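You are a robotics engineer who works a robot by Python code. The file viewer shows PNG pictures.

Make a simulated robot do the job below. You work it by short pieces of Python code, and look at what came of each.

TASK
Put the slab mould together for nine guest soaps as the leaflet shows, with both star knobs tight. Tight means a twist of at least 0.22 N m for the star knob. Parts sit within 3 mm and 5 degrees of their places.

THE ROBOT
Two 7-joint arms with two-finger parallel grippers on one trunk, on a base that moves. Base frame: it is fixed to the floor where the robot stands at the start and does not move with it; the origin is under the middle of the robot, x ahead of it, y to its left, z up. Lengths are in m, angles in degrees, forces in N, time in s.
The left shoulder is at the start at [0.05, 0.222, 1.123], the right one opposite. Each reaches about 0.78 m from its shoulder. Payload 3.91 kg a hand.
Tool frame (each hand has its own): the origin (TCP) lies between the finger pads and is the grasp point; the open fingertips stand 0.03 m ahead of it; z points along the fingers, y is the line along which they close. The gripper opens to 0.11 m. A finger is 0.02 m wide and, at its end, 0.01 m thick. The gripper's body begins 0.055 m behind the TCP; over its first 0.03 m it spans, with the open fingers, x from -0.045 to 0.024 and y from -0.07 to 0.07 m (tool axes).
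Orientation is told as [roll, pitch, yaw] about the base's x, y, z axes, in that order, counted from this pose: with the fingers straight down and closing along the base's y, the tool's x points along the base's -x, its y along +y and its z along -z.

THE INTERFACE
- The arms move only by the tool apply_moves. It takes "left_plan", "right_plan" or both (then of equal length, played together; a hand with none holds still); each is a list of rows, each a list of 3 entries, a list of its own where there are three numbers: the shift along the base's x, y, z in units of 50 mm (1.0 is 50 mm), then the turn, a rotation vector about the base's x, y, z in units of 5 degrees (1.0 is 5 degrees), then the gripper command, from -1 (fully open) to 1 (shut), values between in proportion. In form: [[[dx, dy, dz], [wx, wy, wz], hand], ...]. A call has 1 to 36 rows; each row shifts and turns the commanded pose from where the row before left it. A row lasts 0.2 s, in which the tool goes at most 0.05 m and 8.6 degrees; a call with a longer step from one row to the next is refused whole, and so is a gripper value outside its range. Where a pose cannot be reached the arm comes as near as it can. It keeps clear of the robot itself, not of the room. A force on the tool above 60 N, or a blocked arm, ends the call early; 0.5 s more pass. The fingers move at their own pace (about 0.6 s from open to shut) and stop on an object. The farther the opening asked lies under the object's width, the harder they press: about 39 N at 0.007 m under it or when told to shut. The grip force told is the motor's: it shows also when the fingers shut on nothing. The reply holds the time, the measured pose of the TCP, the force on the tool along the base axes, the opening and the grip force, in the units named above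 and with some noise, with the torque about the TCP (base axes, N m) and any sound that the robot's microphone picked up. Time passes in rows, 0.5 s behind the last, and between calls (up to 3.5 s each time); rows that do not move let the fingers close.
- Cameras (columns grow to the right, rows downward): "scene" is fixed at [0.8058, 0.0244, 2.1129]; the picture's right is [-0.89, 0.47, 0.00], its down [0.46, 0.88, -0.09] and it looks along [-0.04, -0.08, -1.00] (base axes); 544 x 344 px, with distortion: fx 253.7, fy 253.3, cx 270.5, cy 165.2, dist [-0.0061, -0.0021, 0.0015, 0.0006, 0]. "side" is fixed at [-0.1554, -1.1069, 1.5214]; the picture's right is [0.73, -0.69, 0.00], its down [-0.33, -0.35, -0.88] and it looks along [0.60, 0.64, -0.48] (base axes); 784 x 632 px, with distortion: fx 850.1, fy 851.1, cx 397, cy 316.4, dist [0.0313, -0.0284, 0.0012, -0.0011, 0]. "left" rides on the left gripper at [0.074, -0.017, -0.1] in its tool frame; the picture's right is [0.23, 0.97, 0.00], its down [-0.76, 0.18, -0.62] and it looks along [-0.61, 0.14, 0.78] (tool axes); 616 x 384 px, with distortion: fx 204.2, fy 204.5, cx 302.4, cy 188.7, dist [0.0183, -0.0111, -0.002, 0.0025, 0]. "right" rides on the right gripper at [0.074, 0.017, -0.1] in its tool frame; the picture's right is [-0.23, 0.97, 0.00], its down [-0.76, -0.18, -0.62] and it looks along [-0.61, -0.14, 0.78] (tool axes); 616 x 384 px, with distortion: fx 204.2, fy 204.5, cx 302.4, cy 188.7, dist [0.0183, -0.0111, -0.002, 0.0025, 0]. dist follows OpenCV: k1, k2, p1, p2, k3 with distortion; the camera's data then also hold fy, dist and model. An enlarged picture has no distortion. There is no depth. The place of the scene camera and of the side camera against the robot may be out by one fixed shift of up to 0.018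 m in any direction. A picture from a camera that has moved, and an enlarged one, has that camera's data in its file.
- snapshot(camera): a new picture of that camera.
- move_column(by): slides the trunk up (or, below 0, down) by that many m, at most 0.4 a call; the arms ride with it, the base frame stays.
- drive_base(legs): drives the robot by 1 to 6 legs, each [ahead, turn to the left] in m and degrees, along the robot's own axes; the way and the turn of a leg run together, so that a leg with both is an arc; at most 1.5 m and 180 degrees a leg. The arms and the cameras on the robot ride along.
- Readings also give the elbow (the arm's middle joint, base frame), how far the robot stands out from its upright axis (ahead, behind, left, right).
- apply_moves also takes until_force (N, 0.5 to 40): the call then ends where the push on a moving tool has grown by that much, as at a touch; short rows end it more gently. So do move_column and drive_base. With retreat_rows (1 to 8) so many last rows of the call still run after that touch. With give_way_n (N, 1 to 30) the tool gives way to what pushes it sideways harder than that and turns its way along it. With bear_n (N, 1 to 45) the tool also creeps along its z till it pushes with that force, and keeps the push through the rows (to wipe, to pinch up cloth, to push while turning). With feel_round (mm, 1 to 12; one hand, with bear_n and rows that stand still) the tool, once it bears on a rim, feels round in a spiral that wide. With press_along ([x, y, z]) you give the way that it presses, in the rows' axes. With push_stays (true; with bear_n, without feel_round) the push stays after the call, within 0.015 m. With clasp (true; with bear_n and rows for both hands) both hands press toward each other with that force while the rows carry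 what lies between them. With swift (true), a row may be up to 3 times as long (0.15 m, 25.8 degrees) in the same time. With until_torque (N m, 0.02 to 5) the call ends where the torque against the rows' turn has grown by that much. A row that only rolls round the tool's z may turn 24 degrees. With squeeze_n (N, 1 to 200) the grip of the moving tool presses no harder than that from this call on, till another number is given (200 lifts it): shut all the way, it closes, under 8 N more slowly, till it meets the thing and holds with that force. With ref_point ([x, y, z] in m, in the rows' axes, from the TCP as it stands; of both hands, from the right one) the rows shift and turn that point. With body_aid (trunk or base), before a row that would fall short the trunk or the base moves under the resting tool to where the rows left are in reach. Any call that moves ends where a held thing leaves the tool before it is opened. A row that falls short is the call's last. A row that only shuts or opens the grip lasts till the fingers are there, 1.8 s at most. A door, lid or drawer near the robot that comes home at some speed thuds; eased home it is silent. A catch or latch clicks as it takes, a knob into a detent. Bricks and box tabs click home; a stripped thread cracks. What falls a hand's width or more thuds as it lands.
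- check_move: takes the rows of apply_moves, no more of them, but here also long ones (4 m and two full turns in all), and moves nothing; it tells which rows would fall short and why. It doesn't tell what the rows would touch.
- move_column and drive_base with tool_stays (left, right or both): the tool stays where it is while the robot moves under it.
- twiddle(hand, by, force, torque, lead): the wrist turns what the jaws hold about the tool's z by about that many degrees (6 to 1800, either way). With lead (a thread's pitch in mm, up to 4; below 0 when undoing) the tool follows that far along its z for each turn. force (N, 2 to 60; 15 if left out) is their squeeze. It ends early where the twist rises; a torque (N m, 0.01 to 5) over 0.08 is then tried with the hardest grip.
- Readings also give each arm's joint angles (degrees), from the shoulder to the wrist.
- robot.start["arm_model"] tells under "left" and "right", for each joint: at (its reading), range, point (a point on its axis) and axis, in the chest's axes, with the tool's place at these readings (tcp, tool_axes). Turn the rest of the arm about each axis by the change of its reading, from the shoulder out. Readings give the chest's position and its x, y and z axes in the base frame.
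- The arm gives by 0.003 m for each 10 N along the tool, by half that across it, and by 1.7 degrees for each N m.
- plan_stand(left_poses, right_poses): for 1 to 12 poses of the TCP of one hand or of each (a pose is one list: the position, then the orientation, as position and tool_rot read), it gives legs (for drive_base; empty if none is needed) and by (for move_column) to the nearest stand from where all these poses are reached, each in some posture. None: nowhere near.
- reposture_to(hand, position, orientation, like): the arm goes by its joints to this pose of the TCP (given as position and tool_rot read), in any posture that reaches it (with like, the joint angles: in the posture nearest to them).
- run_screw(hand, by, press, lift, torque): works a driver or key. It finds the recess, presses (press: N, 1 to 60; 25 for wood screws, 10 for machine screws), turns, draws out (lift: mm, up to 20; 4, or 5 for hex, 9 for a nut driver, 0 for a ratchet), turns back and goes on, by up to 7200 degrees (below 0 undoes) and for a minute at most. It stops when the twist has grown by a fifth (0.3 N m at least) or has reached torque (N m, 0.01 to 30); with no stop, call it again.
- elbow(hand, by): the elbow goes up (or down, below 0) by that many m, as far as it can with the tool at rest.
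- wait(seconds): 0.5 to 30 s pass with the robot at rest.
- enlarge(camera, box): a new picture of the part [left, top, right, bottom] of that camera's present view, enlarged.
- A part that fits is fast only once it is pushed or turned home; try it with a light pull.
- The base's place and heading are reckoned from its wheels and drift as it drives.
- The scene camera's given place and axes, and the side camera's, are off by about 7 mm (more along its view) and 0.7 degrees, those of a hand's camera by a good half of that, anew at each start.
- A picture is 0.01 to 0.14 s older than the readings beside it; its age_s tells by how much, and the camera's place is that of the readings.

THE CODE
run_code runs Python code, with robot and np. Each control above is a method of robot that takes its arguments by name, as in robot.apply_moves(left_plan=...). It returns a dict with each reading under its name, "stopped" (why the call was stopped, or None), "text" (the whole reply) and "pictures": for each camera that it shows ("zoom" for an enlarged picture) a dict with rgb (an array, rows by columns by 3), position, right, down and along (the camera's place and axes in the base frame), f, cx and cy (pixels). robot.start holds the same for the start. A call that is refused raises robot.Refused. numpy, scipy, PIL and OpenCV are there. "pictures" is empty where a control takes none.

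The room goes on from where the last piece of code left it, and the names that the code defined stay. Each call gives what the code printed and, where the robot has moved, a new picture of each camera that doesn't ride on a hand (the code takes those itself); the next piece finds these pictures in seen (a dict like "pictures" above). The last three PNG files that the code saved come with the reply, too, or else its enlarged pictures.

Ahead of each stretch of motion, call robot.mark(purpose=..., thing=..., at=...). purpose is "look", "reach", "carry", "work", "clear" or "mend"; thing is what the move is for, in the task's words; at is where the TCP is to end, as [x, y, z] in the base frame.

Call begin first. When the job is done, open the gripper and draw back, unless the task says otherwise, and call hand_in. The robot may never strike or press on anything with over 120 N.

Request:
begin()

```text
The code runs in /workdir/runs/start0.
time_s: 0.0
left_position: [0.3997, -0.0506, 1.1671]
left_tool_rot: [0.0, 0.1, 0.1]
left_contact_force: [0.0, -0.3, -0.2]
left_moment: [-0.01, 0.01, 0.0]
left_gripper_width: 0.1098
left_grasp_force: 0.1
left_joint angles: [114.0, 0.6, -75.6, 70.6, -70.9, 110.7, -103.3]
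left_elbow: [0.3228, 0.2052, 1.2496]
right_position: [0.276, -0.2954, 1.1798]
right_tool_rot: [0.1, 0.0, -0.1]
right_contact_force: [0.1, 0.0, 0.4]
right_moment: [-0.05, -0.02, 0.0]
right_gripper_width: 0.1099
right_grasp_force: 0.0
right_joint angles: [3.8, 123.0, 32.5, 116.6, -43.3, 102.0, -139.3]
right_elbow: [0.0549, -0.4657, 1.2962]
trunk travel left (down, up): [-0.365, 0.117]
robot x, y, heading: [-0.0019, 0.0005, -0.0]
stands out: [0.445, 0.293, 0.293, 0.54]
chest position: [0.0005, 0.001, 1.1233]
chest axes: [[1.0, 0.0, 0.0], [0.0, 1.0, 0.0], [0.0, 0.0, 1.0]]
at 0 s; pictures: scene, side
```

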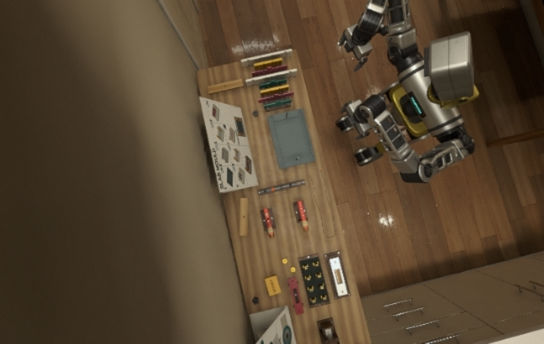

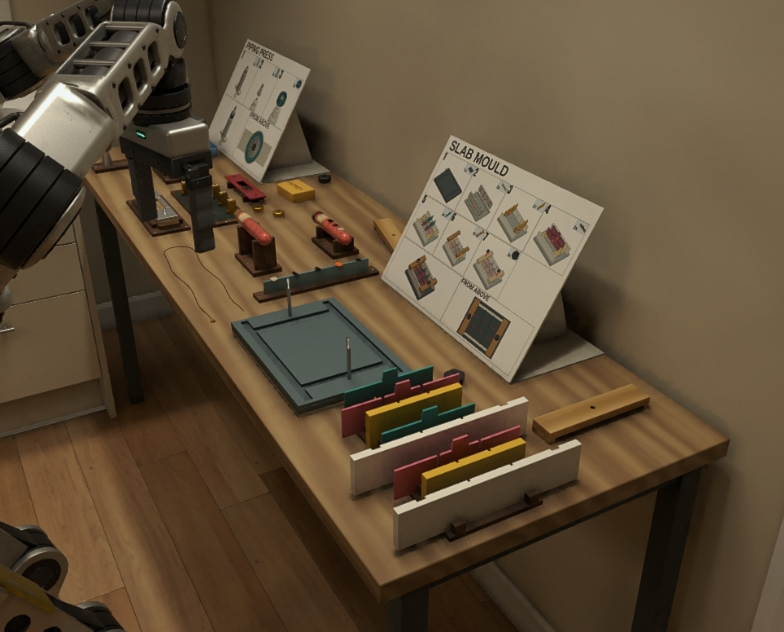

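```python
from PIL import Image
import cv2
def save(p,n):
    Image.fromarray(p['rgb']).save(n)
print(robot.start.keys())
r=robot.enlarge(camera='side',box=[375,125,615,390]); p=r['pictures']['zoom']; print(p['rgb'].shape,{k:v for k,v in p.items() if k!='rgb'}); save(p,'a.png')
r=robot.enlarge(camera='side',box=[320,350,660,570]); p=r['pictures']['zoom']; save(p,'b.png')
r=robot.enlarge(camera='scene',box=[190,35,350,215]); p=r['pictures']['zoom']; save(p,'c.png')
print(robot.start['arm_model'])
```

```text
dict_keys(['stopped', 'text', 'time_s', 'left_position', 'left_tool_rot', 'left_contact_force', 'left_moment', 'left_gripper_width', 'left_grasp_force', 'left_joint angles', 'left_elbow', 'right_position', 'right_tool_rot', 'right_contact_force', 'right_moment', 'right_gripper_width', 'right_grasp_force', 'right_joint angles', 'right_elbow', 'trunk travel left (down, up)', 'robot x, y, heading', 'stands out', 'chest position', 'chest axes', 'pictures', 'arm_model'])
(636, 784, 3) {'position': array([-0.1554, -1.1069,  1.5214]), 'right': array([ 0.7261, -0.6876,  0.    ]), 'down': array([-0.3319, -0.3505, -0.8758]), 'along': array([ 0.6022,  0.6359, -0.4827]), 'f': 2044.7, 'cx': 156.5, 'cy': 459.4, 'age_s': 0.091}
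{'left': {'at': [113.97, 0.58, -75.56, 70.57, -70.88, 110.68, -103.29], 'range': [[-66.0, 170.0], [-23.0, 147.0], [-147.0, 147.0], [2.0, 144.0], [-164.0, 164.0], [-115.0, 115.0], [-172.0, 172.0]], 'point': [[0.05, 0.1578, 0.0], [0.05, 0.2222, 0.0], [0.1316, 0.2231, 0.0363], [0.3201, 0.2059, 0.1255], [0.3579, 0.1286, 0.1643], [0.4003, -0.0496, 0.2335], [0.4003, -0.0496, 0.1785]], 'axis': [[0.0, -1.0, 0.0], [-0.4063, 0.0, 0.9137], [-0.9137, -0.0101, -0.4063], [0.3958, -0.2493, -0.8839], [-0.2167, 0.9099, -0.3537], [0.9728, 0.2316, -0.0003], [0.0001, 0.0006, 1.0]], 'slides': [False, False, False, False, False, False, False], 'tcp': [0.4003, -0.0497, 0.0435], 'tool_axes': [[-1.0, -0.0018, 0.0001], [-0.0018, 1.0, -0.0006], [-0.0001, -0.0006, -1.0]]}, 'right': {'at': [3.79, 123.0, 32.52, 116.64, -43.26, 102.0, -139.28], 'range': [[-66.0, 170.0], [-23.0, 147.0], [-147.0, 147.0], [2.0, 144.0], [-164.0, 164.0], [-115.0, 115.0], [-172.0, 172.0]], 'point': [[0.05, -0.1578, 0.0], [0.05, -0.2222, 0.0], [0.0468, -0.2971, 0.0485], [0.0555, -0.466, 0.1718], [0.1305, -0.4196, 0.2053], [0.2757, -0.2947, 0.2461], [0.2757, -0.2947, 0.1911]], 'axis': [[0.0, -1.0, 0.0], [-0.9978, 0.0, -0.0661], [-0.036, -0.8387, 0.5434], [-0.5832, 0.4592, 0.6701], [0.7415, 0.6378, 0.2083], [-0.652, 0.7582, -0.0002], [0.0005, 0.0001, -1.0]], 'slides': [False, False, False, False, False, False, False], 'tcp': [0.2758, -0.2946, 0.0561], 'tool_axes': [[-1.0, 0.0004, -0.0005], [0.0004, 1.0, 0.0001], [0.0005, 0.0001, -1.0]]}}
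at 0 s; pictures: a.png, b.png, c.png
```

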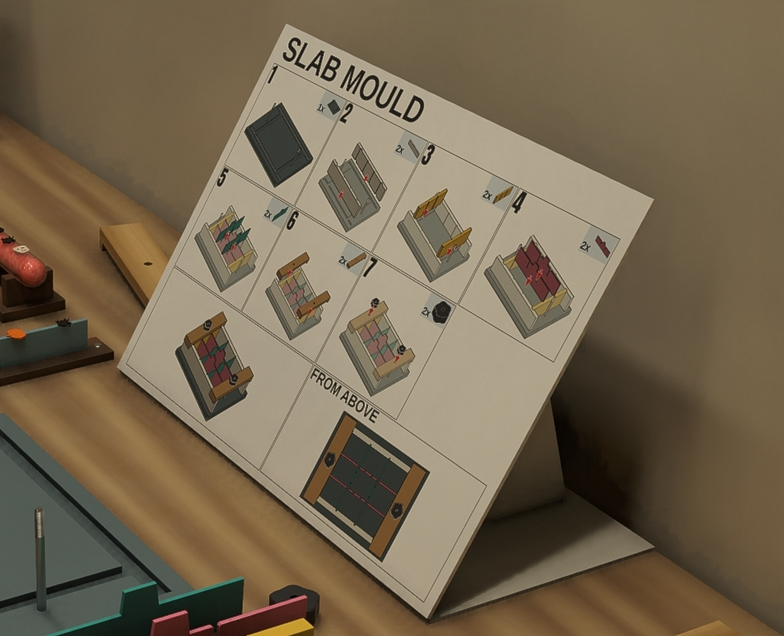

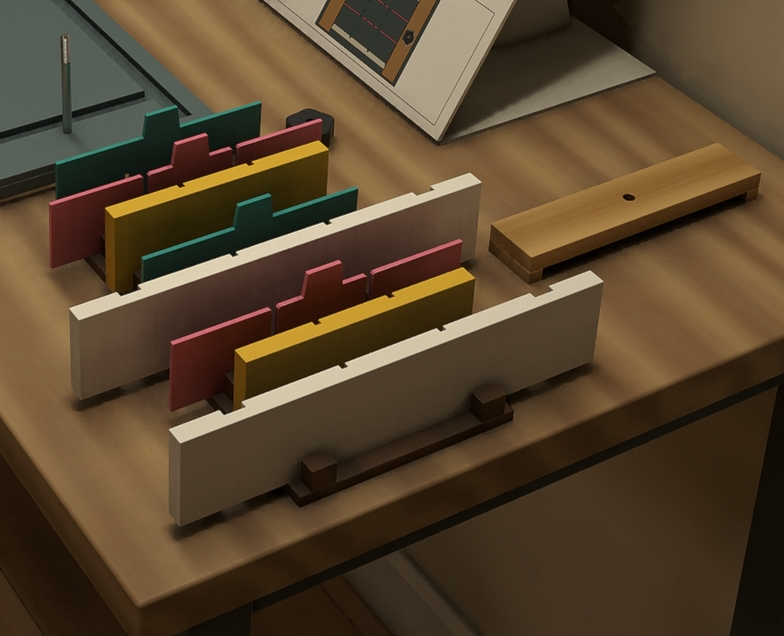

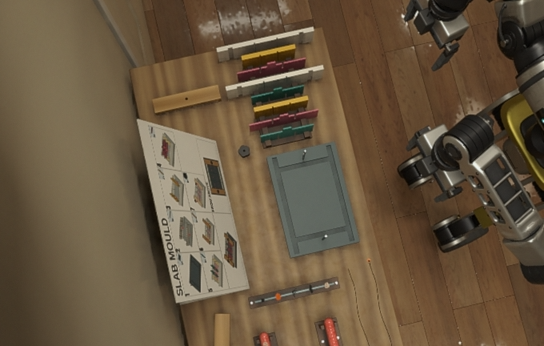

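```python
def zoom(cam,box,n=None):
    p=robot.enlarge(camera=cam,box=box)['pictures']['zoom']
    if n: save(p,n)
    return p
zoom('side',[425,145,535,235],'a.png');zoom('side',[490,170,600,260],'b.png');zoom('side',[400,190,520,300],'c.png')
```

```text
at 0 s; pictures: a.png, b.png, c.png
```

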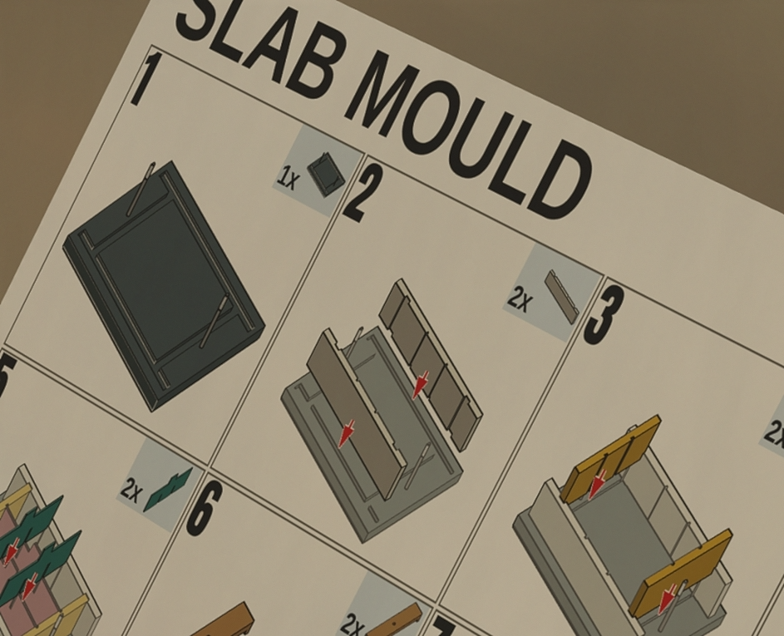

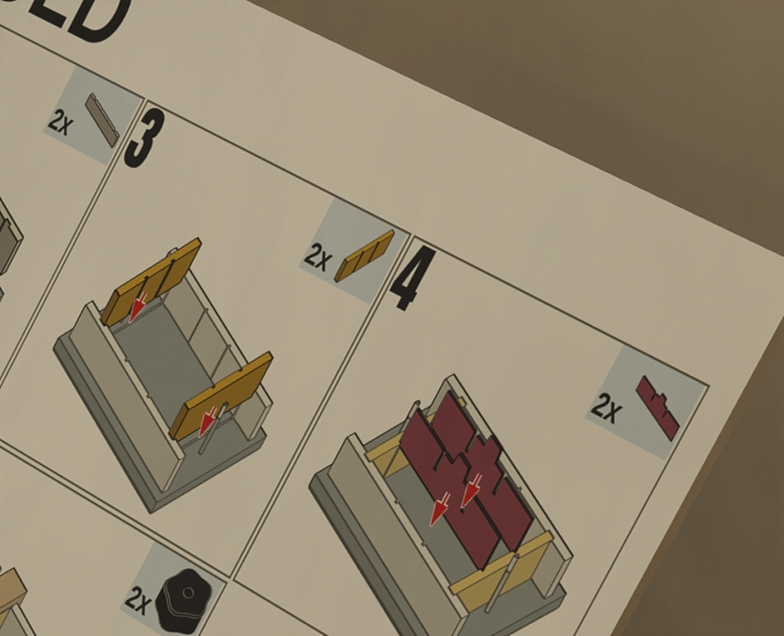

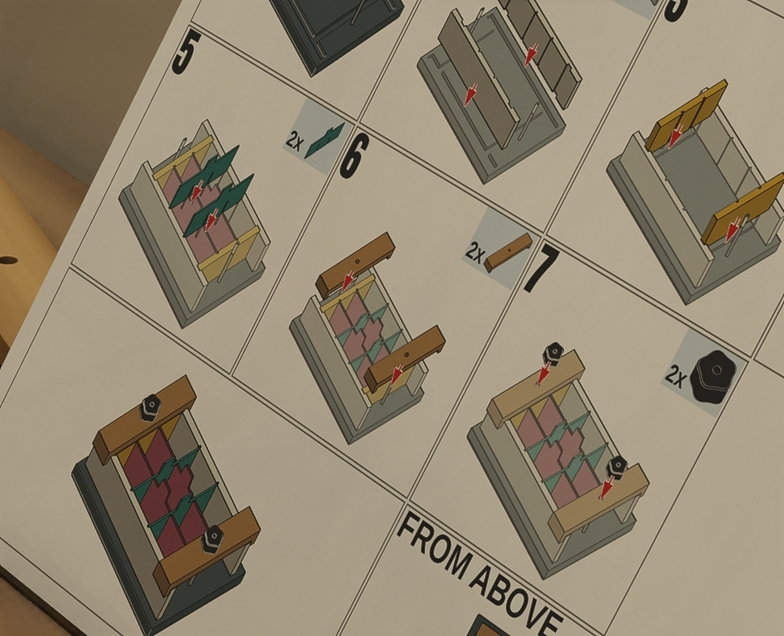

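```python
zoom('side',[440,275,540,365],'a.png');zoom('side',[220,265,420,425],'b.png');zoom('scene',[215,170,375,344],'c.png')
```

```text
at 0 s; pictures: a.png, b.png, c.png
```

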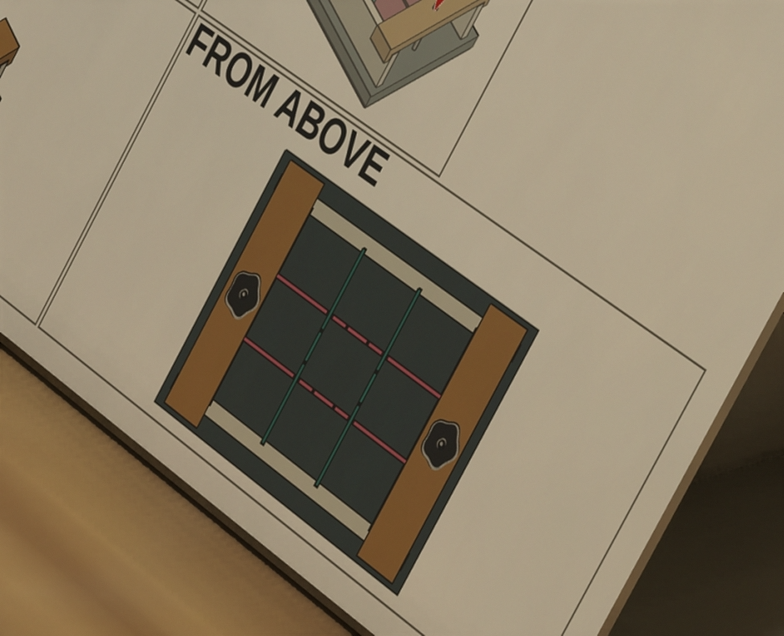

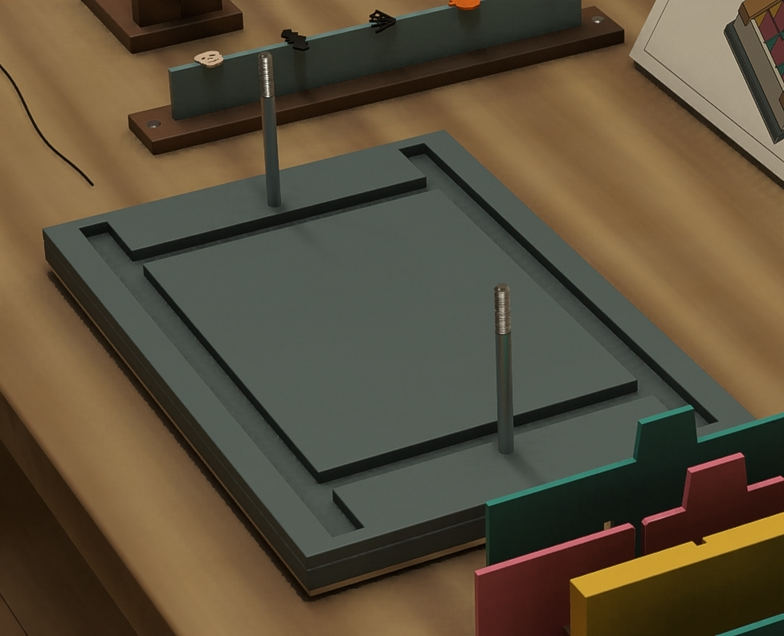

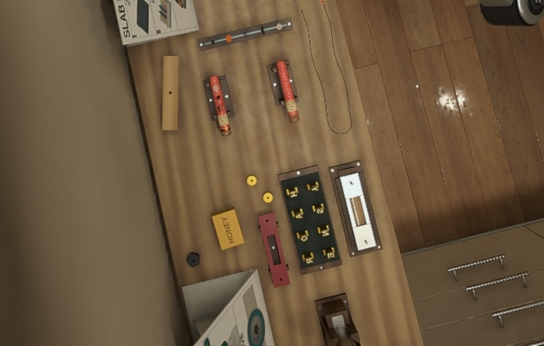

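```python
def ray(p,u,v):
    d=np.array(p['along'])+np.array(p['right'])*(u-p['cx'])/p['f']+np.array(p['down'])*(v-p['cy'])/p['f']
    return np.array(p['position']),d/np.linalg.norm(d)
def onz(p,u,v,z):
    o,d=ray(p,u,v); return o+d*(z-o[2])/d[2]
def tri(*obs):
    A=np.zeros((3,3));b=np.zeros(3)
    for p,u,v in obs:
        o,d=ray(p,u,v);M=np.eye(3)-np.outer(d,d);A+=M;b+=M@o
    X=np.linalg.solve(A,b)
    res=[np.linalg.norm(np.cross(X-ray(p,u,v)[0],ray(p,u,v)[1])) for p,u,v in obs]
    return X,np.array(res)
def proj(p,X):
    X=np.array(X)-np.array(p['position'])
    z=X@np.array(p['along'])
    return np.stack([p['cx']+p['f']*(X@np.array(p['right']))/z,p['cy']+p['f']*(X@np.array(p['down']))/z],-1)
def up(p,n,s=2):
    im=cv2.resize(p['rgb'],None,fx=s,fy=s,interpolation=cv2.INTER_CUBIC); Image.fromarray(im).save(n)
np.set_printoptions(precision=4,suppress=True,linewidth=150)
S_base=zoom('scene',[245,104,345,172]); up(S_base,'a.png')
S_rack=zoom('scene',[205,44,315,120]); up(S_rack,'b.png')
D_base=zoom('side',[220,265,420,425]);
for p in (S_base,S_rack,D_base): print(p['rgb'].shape,p['f'],p['cx'],p['cy'])
D_rack=zoom('side',[330,355,590,560],'c.png')
```

```text
(346, 544, 3) 1284.1 147.7 311.0
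(346, 544, 3) 1144.4 319.6 549.8
(636, 784, 3) 3338.2 693.6 206.0
at 0 s; pictures: a.png, b.png, c.png
```

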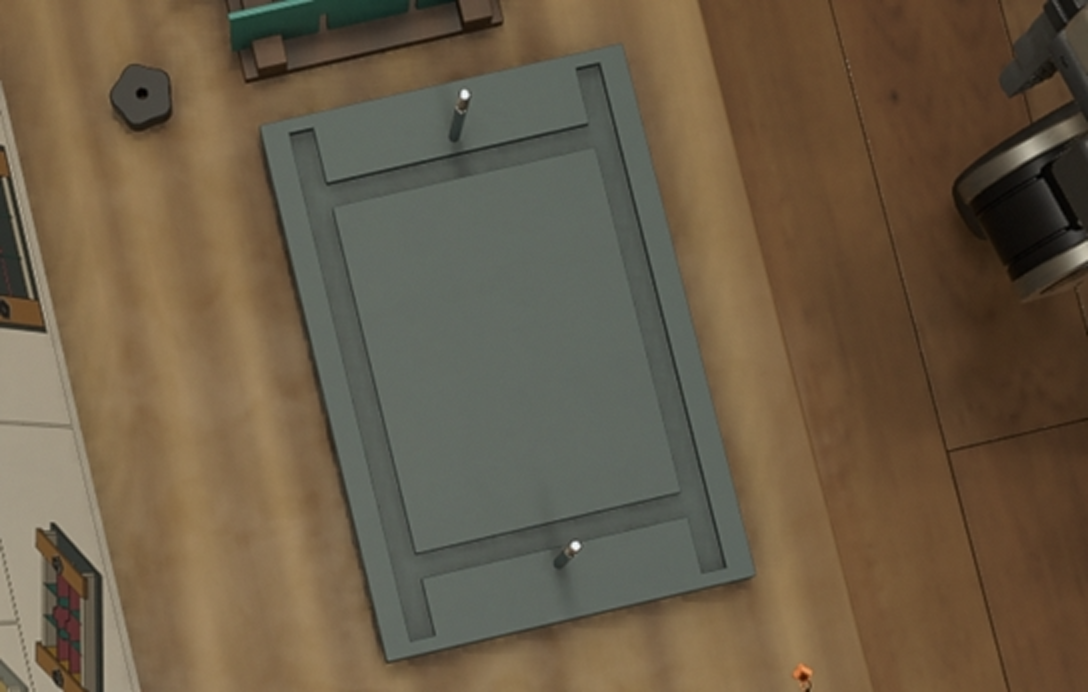

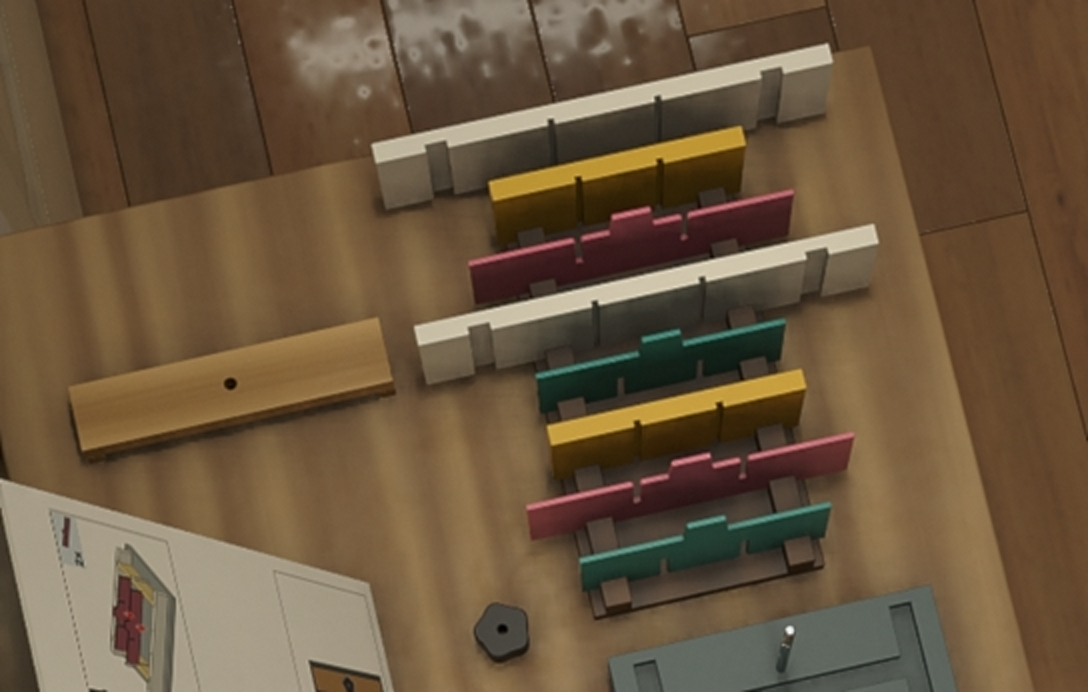

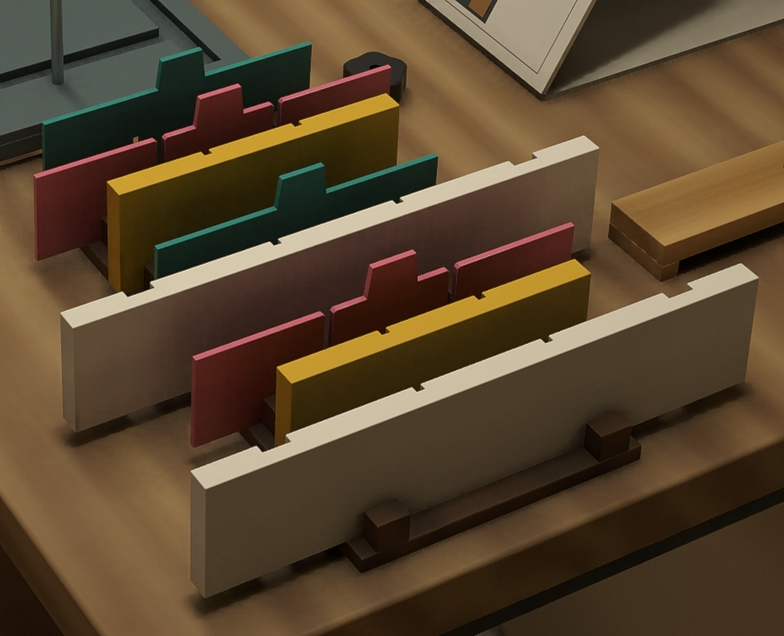

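```python
def h(p,u,v,s=2): return (p,(u+.5)/s-.5,(v+.5)/s-.5)
pts={
'b-x+y':(h(S_base,754,575),(D_base,44,229)),
'b+x+y':(h(S_base,387,660),(D_base,444,130)),
'b-x-y':(h(S_base,622,44),(D_base,307,557)),
'i-x-y':(h(S_base,596,149),(D_base,320,472)),
'i+x-y':(h(S_base,334,208),(D_base,637,380)),
'i+x+y':(h(S_base,417,551),(D_base,438,190)),
'i-x+y':(h(S_base,679,491),(D_base,144,266)),
'st-y':(h(S_base,465,94),(D_base,502,287)),
'st+y':(h(S_base,575,547),(D_base,265,55)),
'sb-y':(h(S_base,455,137),(D_base,506,450)),
'sb+y':(h(S_base,560,564),(D_base,274,204)),
'W1 -x-y':(h(S_rack,828,44),(D_rack,205,488)),
'W1 -x+y':(h(S_rack,832,61),(D_rack,191,471)),
'W1 +x-y':(h(S_rack,371,144),(D_rack,759,277)),
'W1 +x+y':(h(S_rack,375,162),(D_rack,742,264)),
'W2 -x-y':(h(S_rack,874,225),(D_rack,73,327)),
'W2 +x-y':(h(S_rack,414,327),(D_rack,599,148)),
'Y1 -x-y':(h(S_rack,741,127),(D_rack,290,382)),
'Y1 +x-y':(h(S_rack,488,182),(D_rack,591,273)),
'Y2 -x-y':(h(S_rack,802,370),(D_rack,120,195)),
'Y2 +x-y':(h(S_rack,547,426),(D_rack,399,104)),
'P1 -x':(h(S_rack,793,192),(D_rack,193,358)),
'P1 +x':(h(S_rack,470,264),(D_rack,573,224)),
'P2 -x':(h(S_rack,853,436),(D_rack,35,176)),
'P2 +x':(h(S_rack,527,508),(D_rack,390,66)),
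'G1 -x':(h(S_rack,784,321),(D_rack,156,246)),
'G1 +x':(h(S_rack,537,375),(D_rack,437,155)),
'G2 -x':(h(S_rack,830,505),(D_rack,43,122)),
'G2 +x':(h(S_rack,580,560),(D_rack,311,43)),
'G2 tab-x':(h(S_rack,725,518),(D_rack,161,58)),
'G2 tab+x':(h(S_rack,687,526),(D_rack,199,48)),
'P2 tab-x':(h(S_rack,709,455),(D_rack,198,95)),
'P2 tab+x':(h(S_rack,671,463),(D_rack,239,85)),
'knob':(h(S_rack,502,629),(D_rack,375,61)),
}
P={}
for k,v in pts.items():
    P[k],res=tri(*v); print(k,P[k],res)
def d(a,b): v=P[b]-P[a]; print(a,b,np.linalg.norm(v).round(4),np.degrees(np.arctan2(v[1],v[0])).round(2))
d('b-x+y','b+x+y');d('b-x-y','b-x+y');d('i-x-y','i+x-y');d('i-x-y','i-x+y');d('st-y','st+y');d('W1 -x-y','W1 +x-y');d('W2 -x-y','W2 +x-y');d('Y1 -x-y','Y1 +x-y');d('Y2 -x-y','Y2 +x-y');d('P1 -x','P1 +x');d('P2 -x','P2 +x');d('G1 -x','G1 +x');d('G2 -x','G2 +x')
```

```text
b-x+y [0.5216 0.0078 0.8065] [0.0094 0.0094]
b+x+y [ 0.7088 -0.0404  0.8074] [0.0095 0.0095]
b-x-y [ 0.4505 -0.2695  0.8075] [0.0079 0.0079]
i-x-y [ 0.4893 -0.2267  0.8072] [0.0075 0.0075]
i+x-y [ 0.6245 -0.2616  0.8077] [0.008 0.008]
i+x+y [ 0.6693 -0.083   0.8074] [0.009 0.009]
i-x+y [ 0.5349 -0.0482  0.8061] [0.0093 0.0093]
st-y [ 0.5511 -0.266   0.8822] [0.0076 0.0076]
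st+y [ 0.6082 -0.0433  0.8807] [0.0086 0.0086]
sb-y [ 0.5513 -0.2657  0.8084] [0.008 0.008]
sb+y [ 0.6077 -0.0434  0.8074] [0.0088 0.0088]
W1 -x-y [ 0.3636 -0.5697  0.8519] [0.0064 0.0064]
W1 -x+y [ 0.3663 -0.5594  0.852 ] [0.0066 0.0066]
W1 +x-y [ 0.6258 -0.6369  0.8526] [0.0069 0.0069]
W1 +x+y [ 0.6285 -0.6263  0.8523] [0.0071 0.0071]
W2 -x-y [ 0.3913 -0.4615  0.8514] [0.0066 0.0066]
W2 +x-y [ 0.6533 -0.5286  0.8518] [0.0073 0.0073]
Y1 -x-y [ 0.4317 -0.5483  0.8519] [0.0067 0.0067]
Y1 +x-y [ 0.5763 -0.5858  0.8521] [0.007 0.007]
Y2 -x-y [ 0.4684 -0.4046  0.8509] [0.0067 0.0067]
Y2 +x-y [ 0.6126 -0.4415  0.8522] [0.0074 0.0074]
P1 -x [ 0.4207 -0.5033  0.8436] [0.007 0.007]
P1 +x [ 0.6069 -0.5511  0.8439] [0.0066 0.0066]
P2 -x [ 0.4581 -0.3589  0.8427] [0.0074 0.0074]
P2 +x [ 0.6438 -0.4072  0.8436] [0.0073 0.0073]
G1 -x [ 0.4614 -0.437   0.8439] [0.0074 0.0074]
G1 +x [ 0.6029 -0.4742  0.8442] [0.007 0.007]
G2 -x [ 0.4889 -0.3288  0.8434] [0.0078 0.0078]
G2 +x [ 0.6309 -0.3661  0.8436] [0.0075 0.0075]
G2 tab-x [ 0.5494 -0.3448  0.8603] [0.0074 0.0074]
G2 tab+x [ 0.57   -0.3504  0.8597] [0.008 0.008]
P2 tab-x [ 0.5402 -0.381   0.8607] [0.0078 0.0078]
P2 tab+x [ 0.5612 -0.387   0.8598] [0.0078 0.0078]
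knob [ 0.6851 -0.3613  0.8072] [0.0083 0.0083]
b-x+y b+x+y 0.1933 -14.42
b-x-y b-x+y 0.2862 75.61
i-x-y i+x-y 0.1396 -14.44
i-x-y i-x+y 0.1843 75.66
st-y st+y 0.2298 75.62
W1 -x-y W1 +x-y 0.2706 -14.37
W2 -x-y W2 +x-y 0.2705 -14.37
Y1 -x-y Y1 +x-y 0.1495 -14.55
Y2 -x-y Y2 +x-y 0.1489 -14.34
P1 -x P1 +x 0.1923 -14.4
P2 -x P2 +x 0.1919 -14.56
G1 -x G1 +x 0.1463 -14.74
G2 -x G2 +x 0.1468 -14.74
at 0 s; pictures: none, as the robot has not moved
```

```python
L0=robot.snapshot(camera='left')['pictures']['left'];R0=robot.snapshot(camera='right')['pictures']['right']
up(L0,'a.png');up(R0,'b.png'); print({k:v for k,v in L0.items() if k!='rgb'})
zoom('side',[230,160,430,320],'c.png')
```

```text
{'position': array([ 0.3265, -0.068 ,  1.2677]), 'right': array([-0.229 ,  0.9734, -0.0005]), 'down': array([0.7617, 0.1796, 0.6225]), 'along': array([ 0.606 ,  0.1422, -0.7826]), 'f': 204.2, 'cx': 302.4, 'cy': 188.7, 'fy': 204.5, 'dist': array([ 0.0183, -0.0111, -0.002 ,  0.0025,  0.    ]), 'model': 'radial', 'age_s': 0.024}
at 0 s; pictures: a.png, b.png, c.png
```

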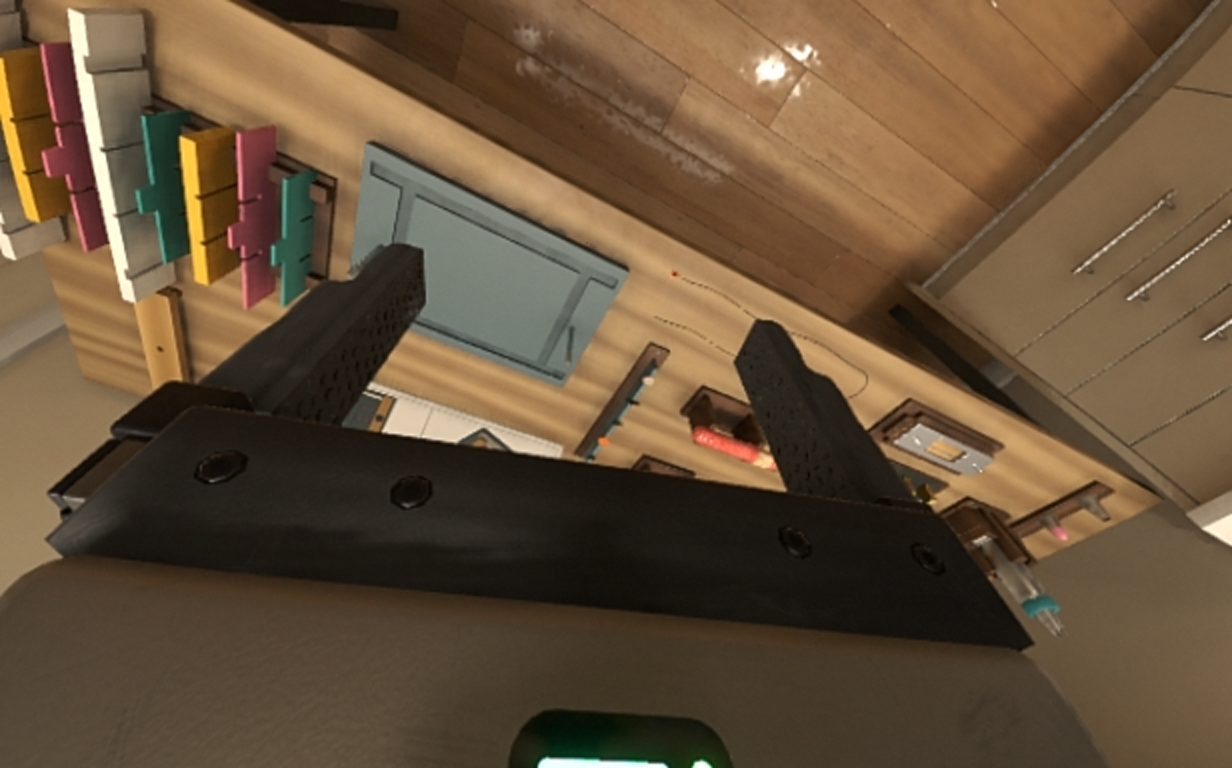

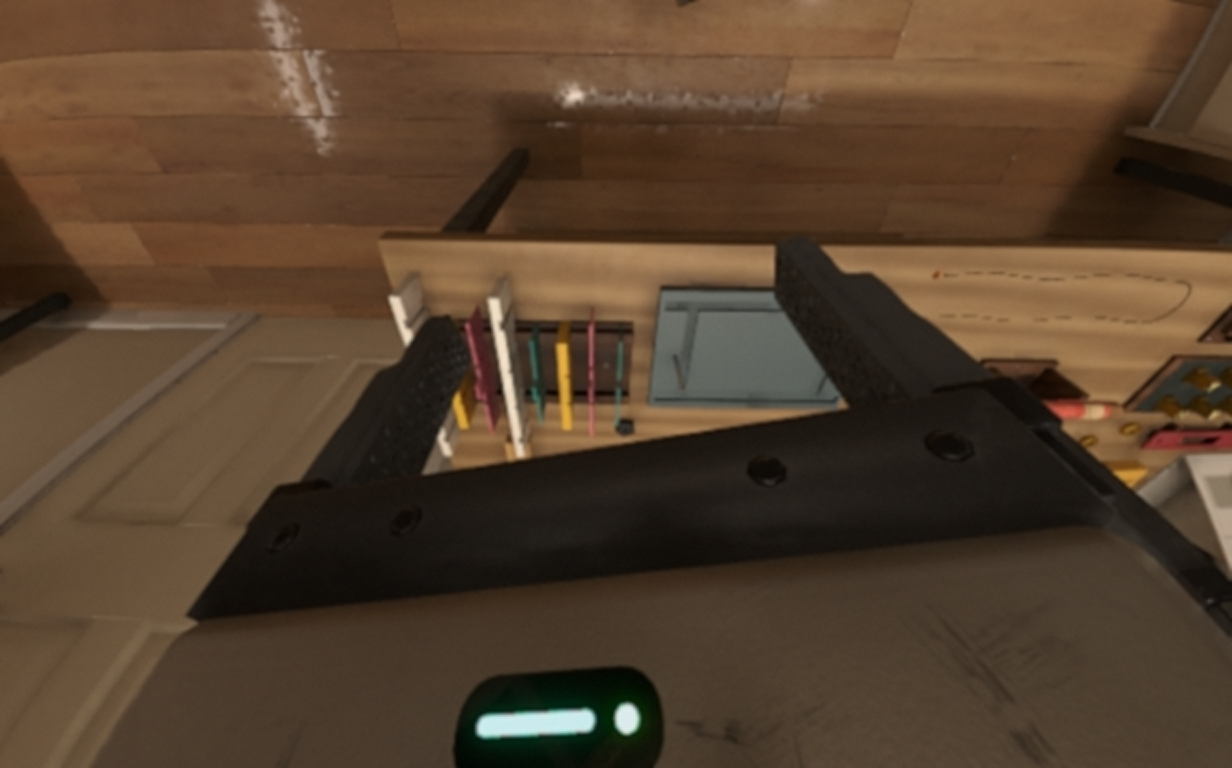

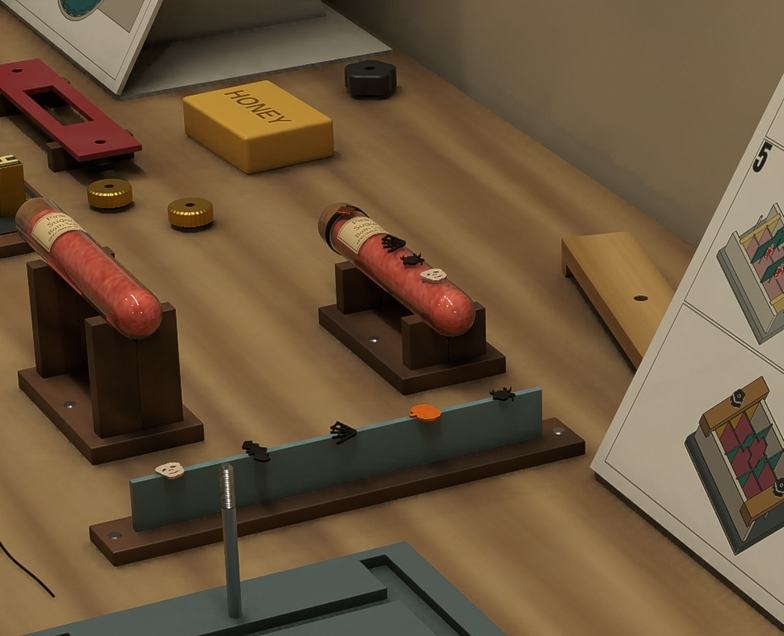

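```python
L_base=zoom('left',[160,60,330,200]);up(L_base,'a.png')
R_base=zoom('right',[230,120,430,230]);up(R_base,'b.png')
L_rack=zoom('left',[0,0,190,190]);up(L_rack,'c.png')
for p in (L_base,R_base,L_rack): print({k:v for k,v in p.items() if k!='rgb'})
```

```text
{'position': array([ 0.3265, -0.068 ,  1.2677]), 'right': array([-0.229 ,  0.9734, -0.0005]), 'down': array([0.7617, 0.1796, 0.6225]), 'along': array([ 0.606 ,  0.1422, -0.7826]), 'f': 566.4, 'cx': 467.0, 'cy': 353.1, 'age_s': 0.024}
{'position': array([ 0.2033, -0.2788,  1.2807]), 'right': array([ 0.2275,  0.9738, -0.0001]), 'down': array([ 0.7618, -0.1778,  0.623 ]), 'along': array([ 0.6066, -0.1418, -0.7822]), 'f': 632.7, 'cx': 224.6, 'cy': 234.3, 'age_s': 0.046}
{'position': array([ 0.3265, -0.068 ,  1.2677]), 'right': array([-0.229 ,  0.9734, -0.0005]), 'down': array([0.7617, 0.1796, 0.6225]), 'along': array([ 0.606 ,  0.1422, -0.7826]), 'f': 380.2, 'cx': 721.9, 'cy': 380.6, 'age_s': 0.024}
at 0 s; pictures: a.png, b.png, c.png
```

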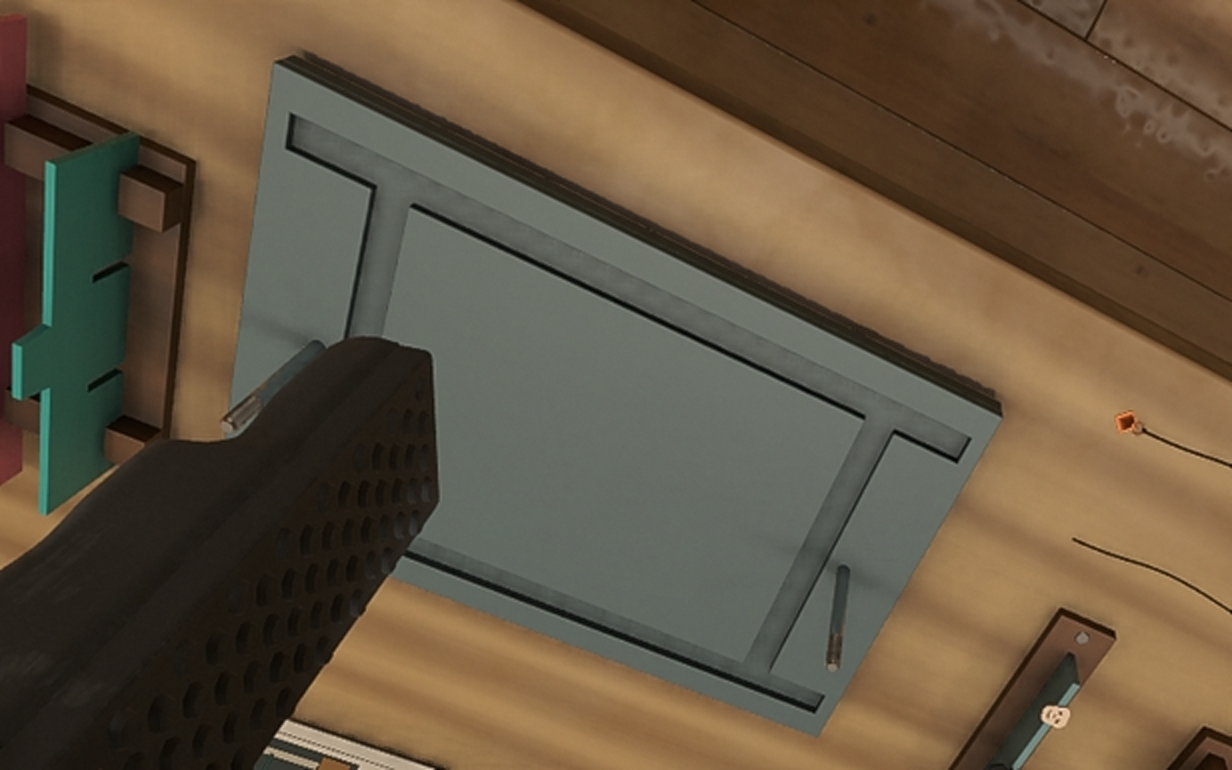

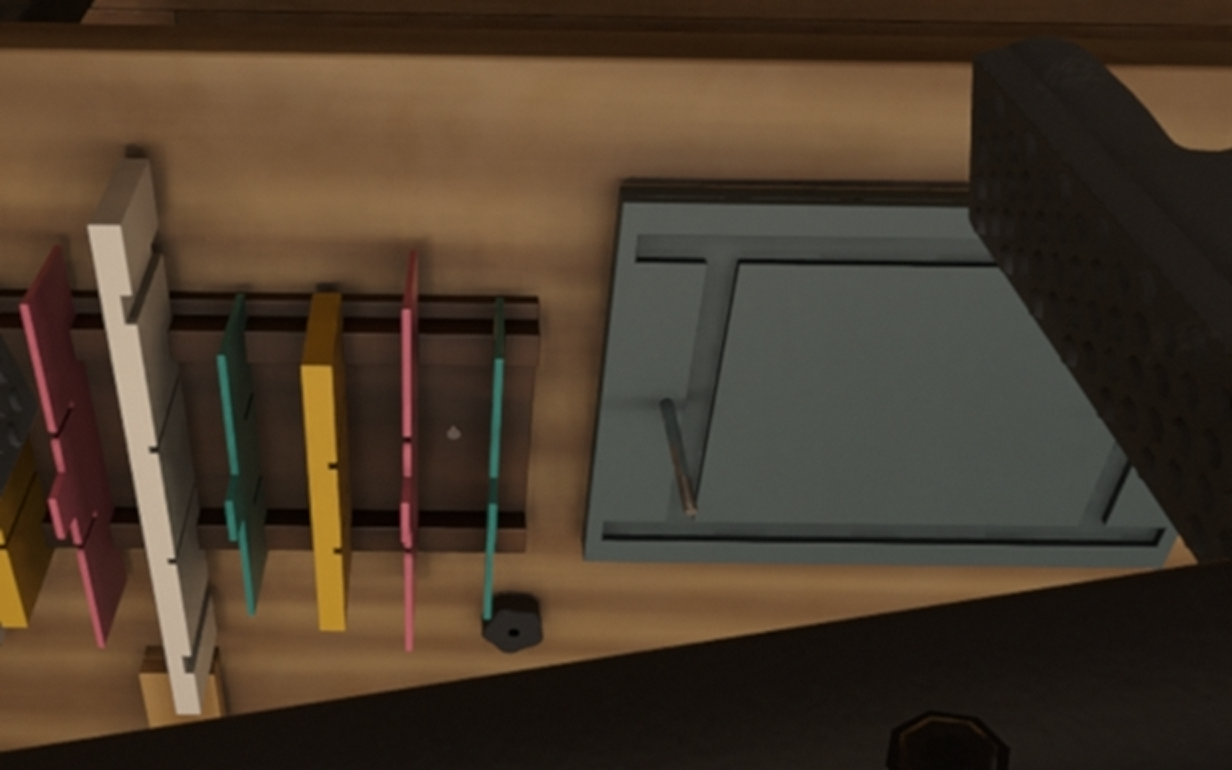

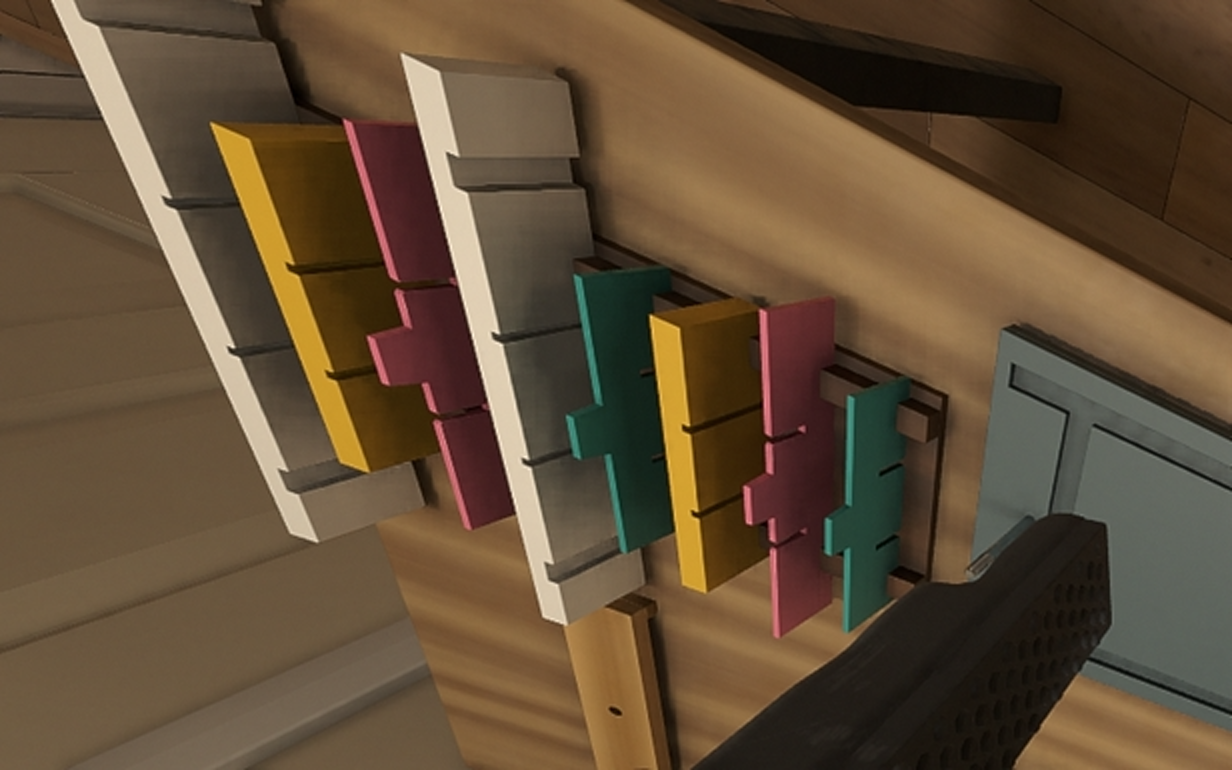

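```python
from scipy.optimize import least_squares
from scipy.spatial.transform import Rotation as Rot
obs=[]
for k,v in pts.items():
    obs.append((k,'scene')+v[0]); obs.append((k,'side')+v[1])
for k,uv in {'b-x-y':(273,63),'b-x+y':(1002,417),'b+x+y':(819,735),'i-x-y':(411,209),'i-x+y':(864,420),'i+x+y':(744,662),'sb+y':(843,569),'st+y':(833,667),'st-y':(229,428),'G2 -x':(50,162),'G2 +x':(43,513),'G2 tab-x':(17,343),'G2 tab+x':(16,397)}.items(): obs.append((k,'left')+h(L_base,*uv))
for k,uv in {'b-x-y':(622,202),'i-x-y':(739,264),'i+x-y':(698,521),'i+x+y':(1080,526),'sb-y':(667,403),'st-y':(691,513),'knob':(514,633),'W2 -x-y':(88,225),'W2 +x-y':(176,713),'Y2 -x-y':(301,365),'Y2 +x-y':(320,630),'P1 -x':(26,305),'P1 +x':(102,647),'P2 -x':(406,307),'P2 +x':(409,650),'G1 -x':(222,357),'G1 +x':(251,614),'G2 -x':(499,360),'G2 +x':(487,618)}.items(): obs.append((k,'right')+h(R_base,*uv))
for k,uv in {'W2 -x-y':(401,53),'W2 +x-y':(541,618),'W1 +x-y':(289,534),'W1 +x+y':(317,542),'Y1 -x-y':(211,123),'Y1 +x-y':(340,461),'Y2 -x-y':(650,314),'Y2 +x-y':(683,587),'P1 -x':(348,121),'P1 +x':(469,529),'P2 -x':(763,310),'P2 +x':(777,637),'G1 -x':(579,276),'G1 +x':(623,552)}.items(): obs.append((k,'left')+h(L_rack,*uv))
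def corr(p,c):
    R=Rot.from_rotvec(c[3:]).as_matrix()
    q=dict(p); q['position']=np.array(p['position'])+c[:3]
    M=np.array([p['right'],p['down'],p['along']]).T; U,_,Vt=np.linalg.svd(M); M=R@U@Vt
    q['right'],q['down'],q['along']=M.T
    return q
cams=['scene','side','left','right']; keys=list(P)
def resf(x):
    C=x[:24].reshape(4,6); X=x[24:].reshape(-1,3); r=[]
    for k,c,p,u,v in obs:
        r+=list((proj(corr(p,C[cams.index(c)]),X[keys.index(k)])-[u,v])/(1.2 if c=='side' else .6))
    for i,(a,b) in enumerate([(.012,.6),(.012,.6),(.003,.35),(.003,.35)]):
        r+=list(C[i,:3]/a)+list(C[i,3:]/np.radians(b))
    for grp in (['b-x+y','b+x+y','b-x-y','i-x-y','i+x-y','i+x+y','i-x+y'],[k for k in keys if k[0] in 'WY']):
        z=np.array([X[keys.index(k),2] for k in grp]); r+=list((z-z.mean())/.0002)
    return np.array(r)
s=least_squares(resf,np.r_[np.zeros(24),np.array([P[k] for k in keys]).ravel()],x_scale=.001,loss='soft_l1')
C0=s.x[:24].reshape(4,6); print(C0, np.sqrt(np.mean(s.fun**2)))
P={k:s.x[24:].reshape(-1,3)[i] for i,k in enumerate(keys)}
d('b-x+y','b+x+y');d('b-x-y','b-x+y');d('i-x-y','i+x-y');d('i-x-y','i-x+y');d('st-y','st+y');d('W1 -x-y','W1 +x-y');d('W2 -x-y','W2 +x-y');d('Y1 -x-y','Y1 +x-y');d('Y2 -x-y','Y2 +x-y');d('P1 -x','P1 +x');d('P2 -x','P2 +x');d('G1 -x','G1 +x');d('G2 -x','G2 +x')
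B0=np.mean([P[k] for k in keys if k[0]=='i'],0); print(B0)
def Rz(a): return Rot.from_euler('z',a,degrees=True).as_matrix()
v=P['b-x+y']-P['b-x-y']; A0=np.degrees(np.arctan2(v[1],v[0]))-90
for k in keys: print(k,Rz(-A0)@(P[k]-B0))
S_bar2=zoom('scene',[195,170,305,245]);up(S_bar2,'a.png')
S_k2=zoom('scene',[215,265,325,340]);up(S_k2,'b.png')
S_leaf=zoom('scene',[150,75,330,205]);up(S_leaf,'c.png')
D_far=zoom('side',[230,160,430,320]); D_leaf=zoom('side',[375,125,615,390]); D_bar=zoom('side',[320,350,660,570])
```

```text
[[-0.0146 -0.0024  0.0079  0.0064  0.0045  0.0101]
 [ 0.0041  0.0045  0.0092 -0.0002 -0.0042  0.0018]
 [-0.0006  0.0014 -0.002   0.0025  0.0001 -0.0038]
 [ 0.0009 -0.0015  0.0008 -0.0062 -0.0025 -0.0018]] 0.5777810083745263
b-x+y b+x+y 0.1912 -13.91
b-x-y b-x+y 0.2833 76.0
i-x-y i+x-y 0.1379 -13.9
i-x-y i-x+y 0.1824 76.11
st-y st+y 0.2264 76.08
W1 -x-y W1 +x-y 0.2679 -14.05
W2 -x-y W2 +x-y 0.2675 -14.14
Y1 -x-y Y1 +x-y 0.1476 -14.26
Y2 -x-y Y2 +x-y 0.1478 -13.93
P1 -x P1 +x 0.1906 -14.14
P2 -x P2 +x 0.1905 -14.02
G1 -x G1 +x 0.145 -14.4
G2 -x G2 +x 0.1457 -14.1
[ 0.5701 -0.1546  0.8277]
b-x+y [-0.0957  0.1413  0.    ]
b+x+y [0.0955 0.1416 0.    ]
b-x-y [-0.0957 -0.142   0.    ]
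i-x-y [-0.0687 -0.0913 -0.    ]
i+x-y [ 0.0692 -0.0911  0.    ]
i+x+y [0.0687 0.0914 0.0001]
i-x+y [-0.0691  0.0911 -0.    ]
st-y [ 0.0005 -0.113   0.0738]
st+y [0.0002 0.1134 0.0734]
sb-y [-0.0001 -0.1133  0.0008]
sb+y [-0.0005  0.113   0.0009]
W1 -x-y [-0.1055 -0.451   0.043 ]
W1 -x+y [-0.1055 -0.4404  0.043 ]
W1 +x-y [ 0.1624 -0.4513  0.043 ]
W1 +x+y [ 0.1623 -0.4403  0.0429]
W2 -x-y [-0.1056 -0.3406  0.043 ]
W2 +x-y [ 0.1619 -0.3413  0.043 ]
Y1 -x-y [-0.0455 -0.4138  0.043 ]
Y1 +x-y [ 0.102  -0.4145  0.0429]
Y2 -x-y [-0.0458 -0.2673  0.0429]
Y2 +x-y [ 0.102  -0.2671  0.043 ]
P1 -x [-0.067  -0.3731  0.0351]
P1 +x [ 0.1236 -0.3736  0.0348]
P2 -x [-0.0672 -0.2264  0.0348]
P2 +x [ 0.1233 -0.2265  0.0349]
G1 -x [-0.0444 -0.2996  0.0353]
G1 +x [ 0.1006 -0.3006  0.035 ]
G2 -x [-0.0448 -0.1898  0.0356]
G2 +x [ 0.1009 -0.19    0.0348]
G2 tab-x [ 0.017  -0.1903  0.0514]
G2 tab+x [ 0.0384 -0.1904  0.0513]
P2 tab-x [ 0.0174 -0.2268  0.0521]
P2 tab+x [ 0.039  -0.2274  0.0511]
knob [ 0.1512 -0.1729 -0.0022]
at 0 s; pictures: a.png, b.png, c.png
```

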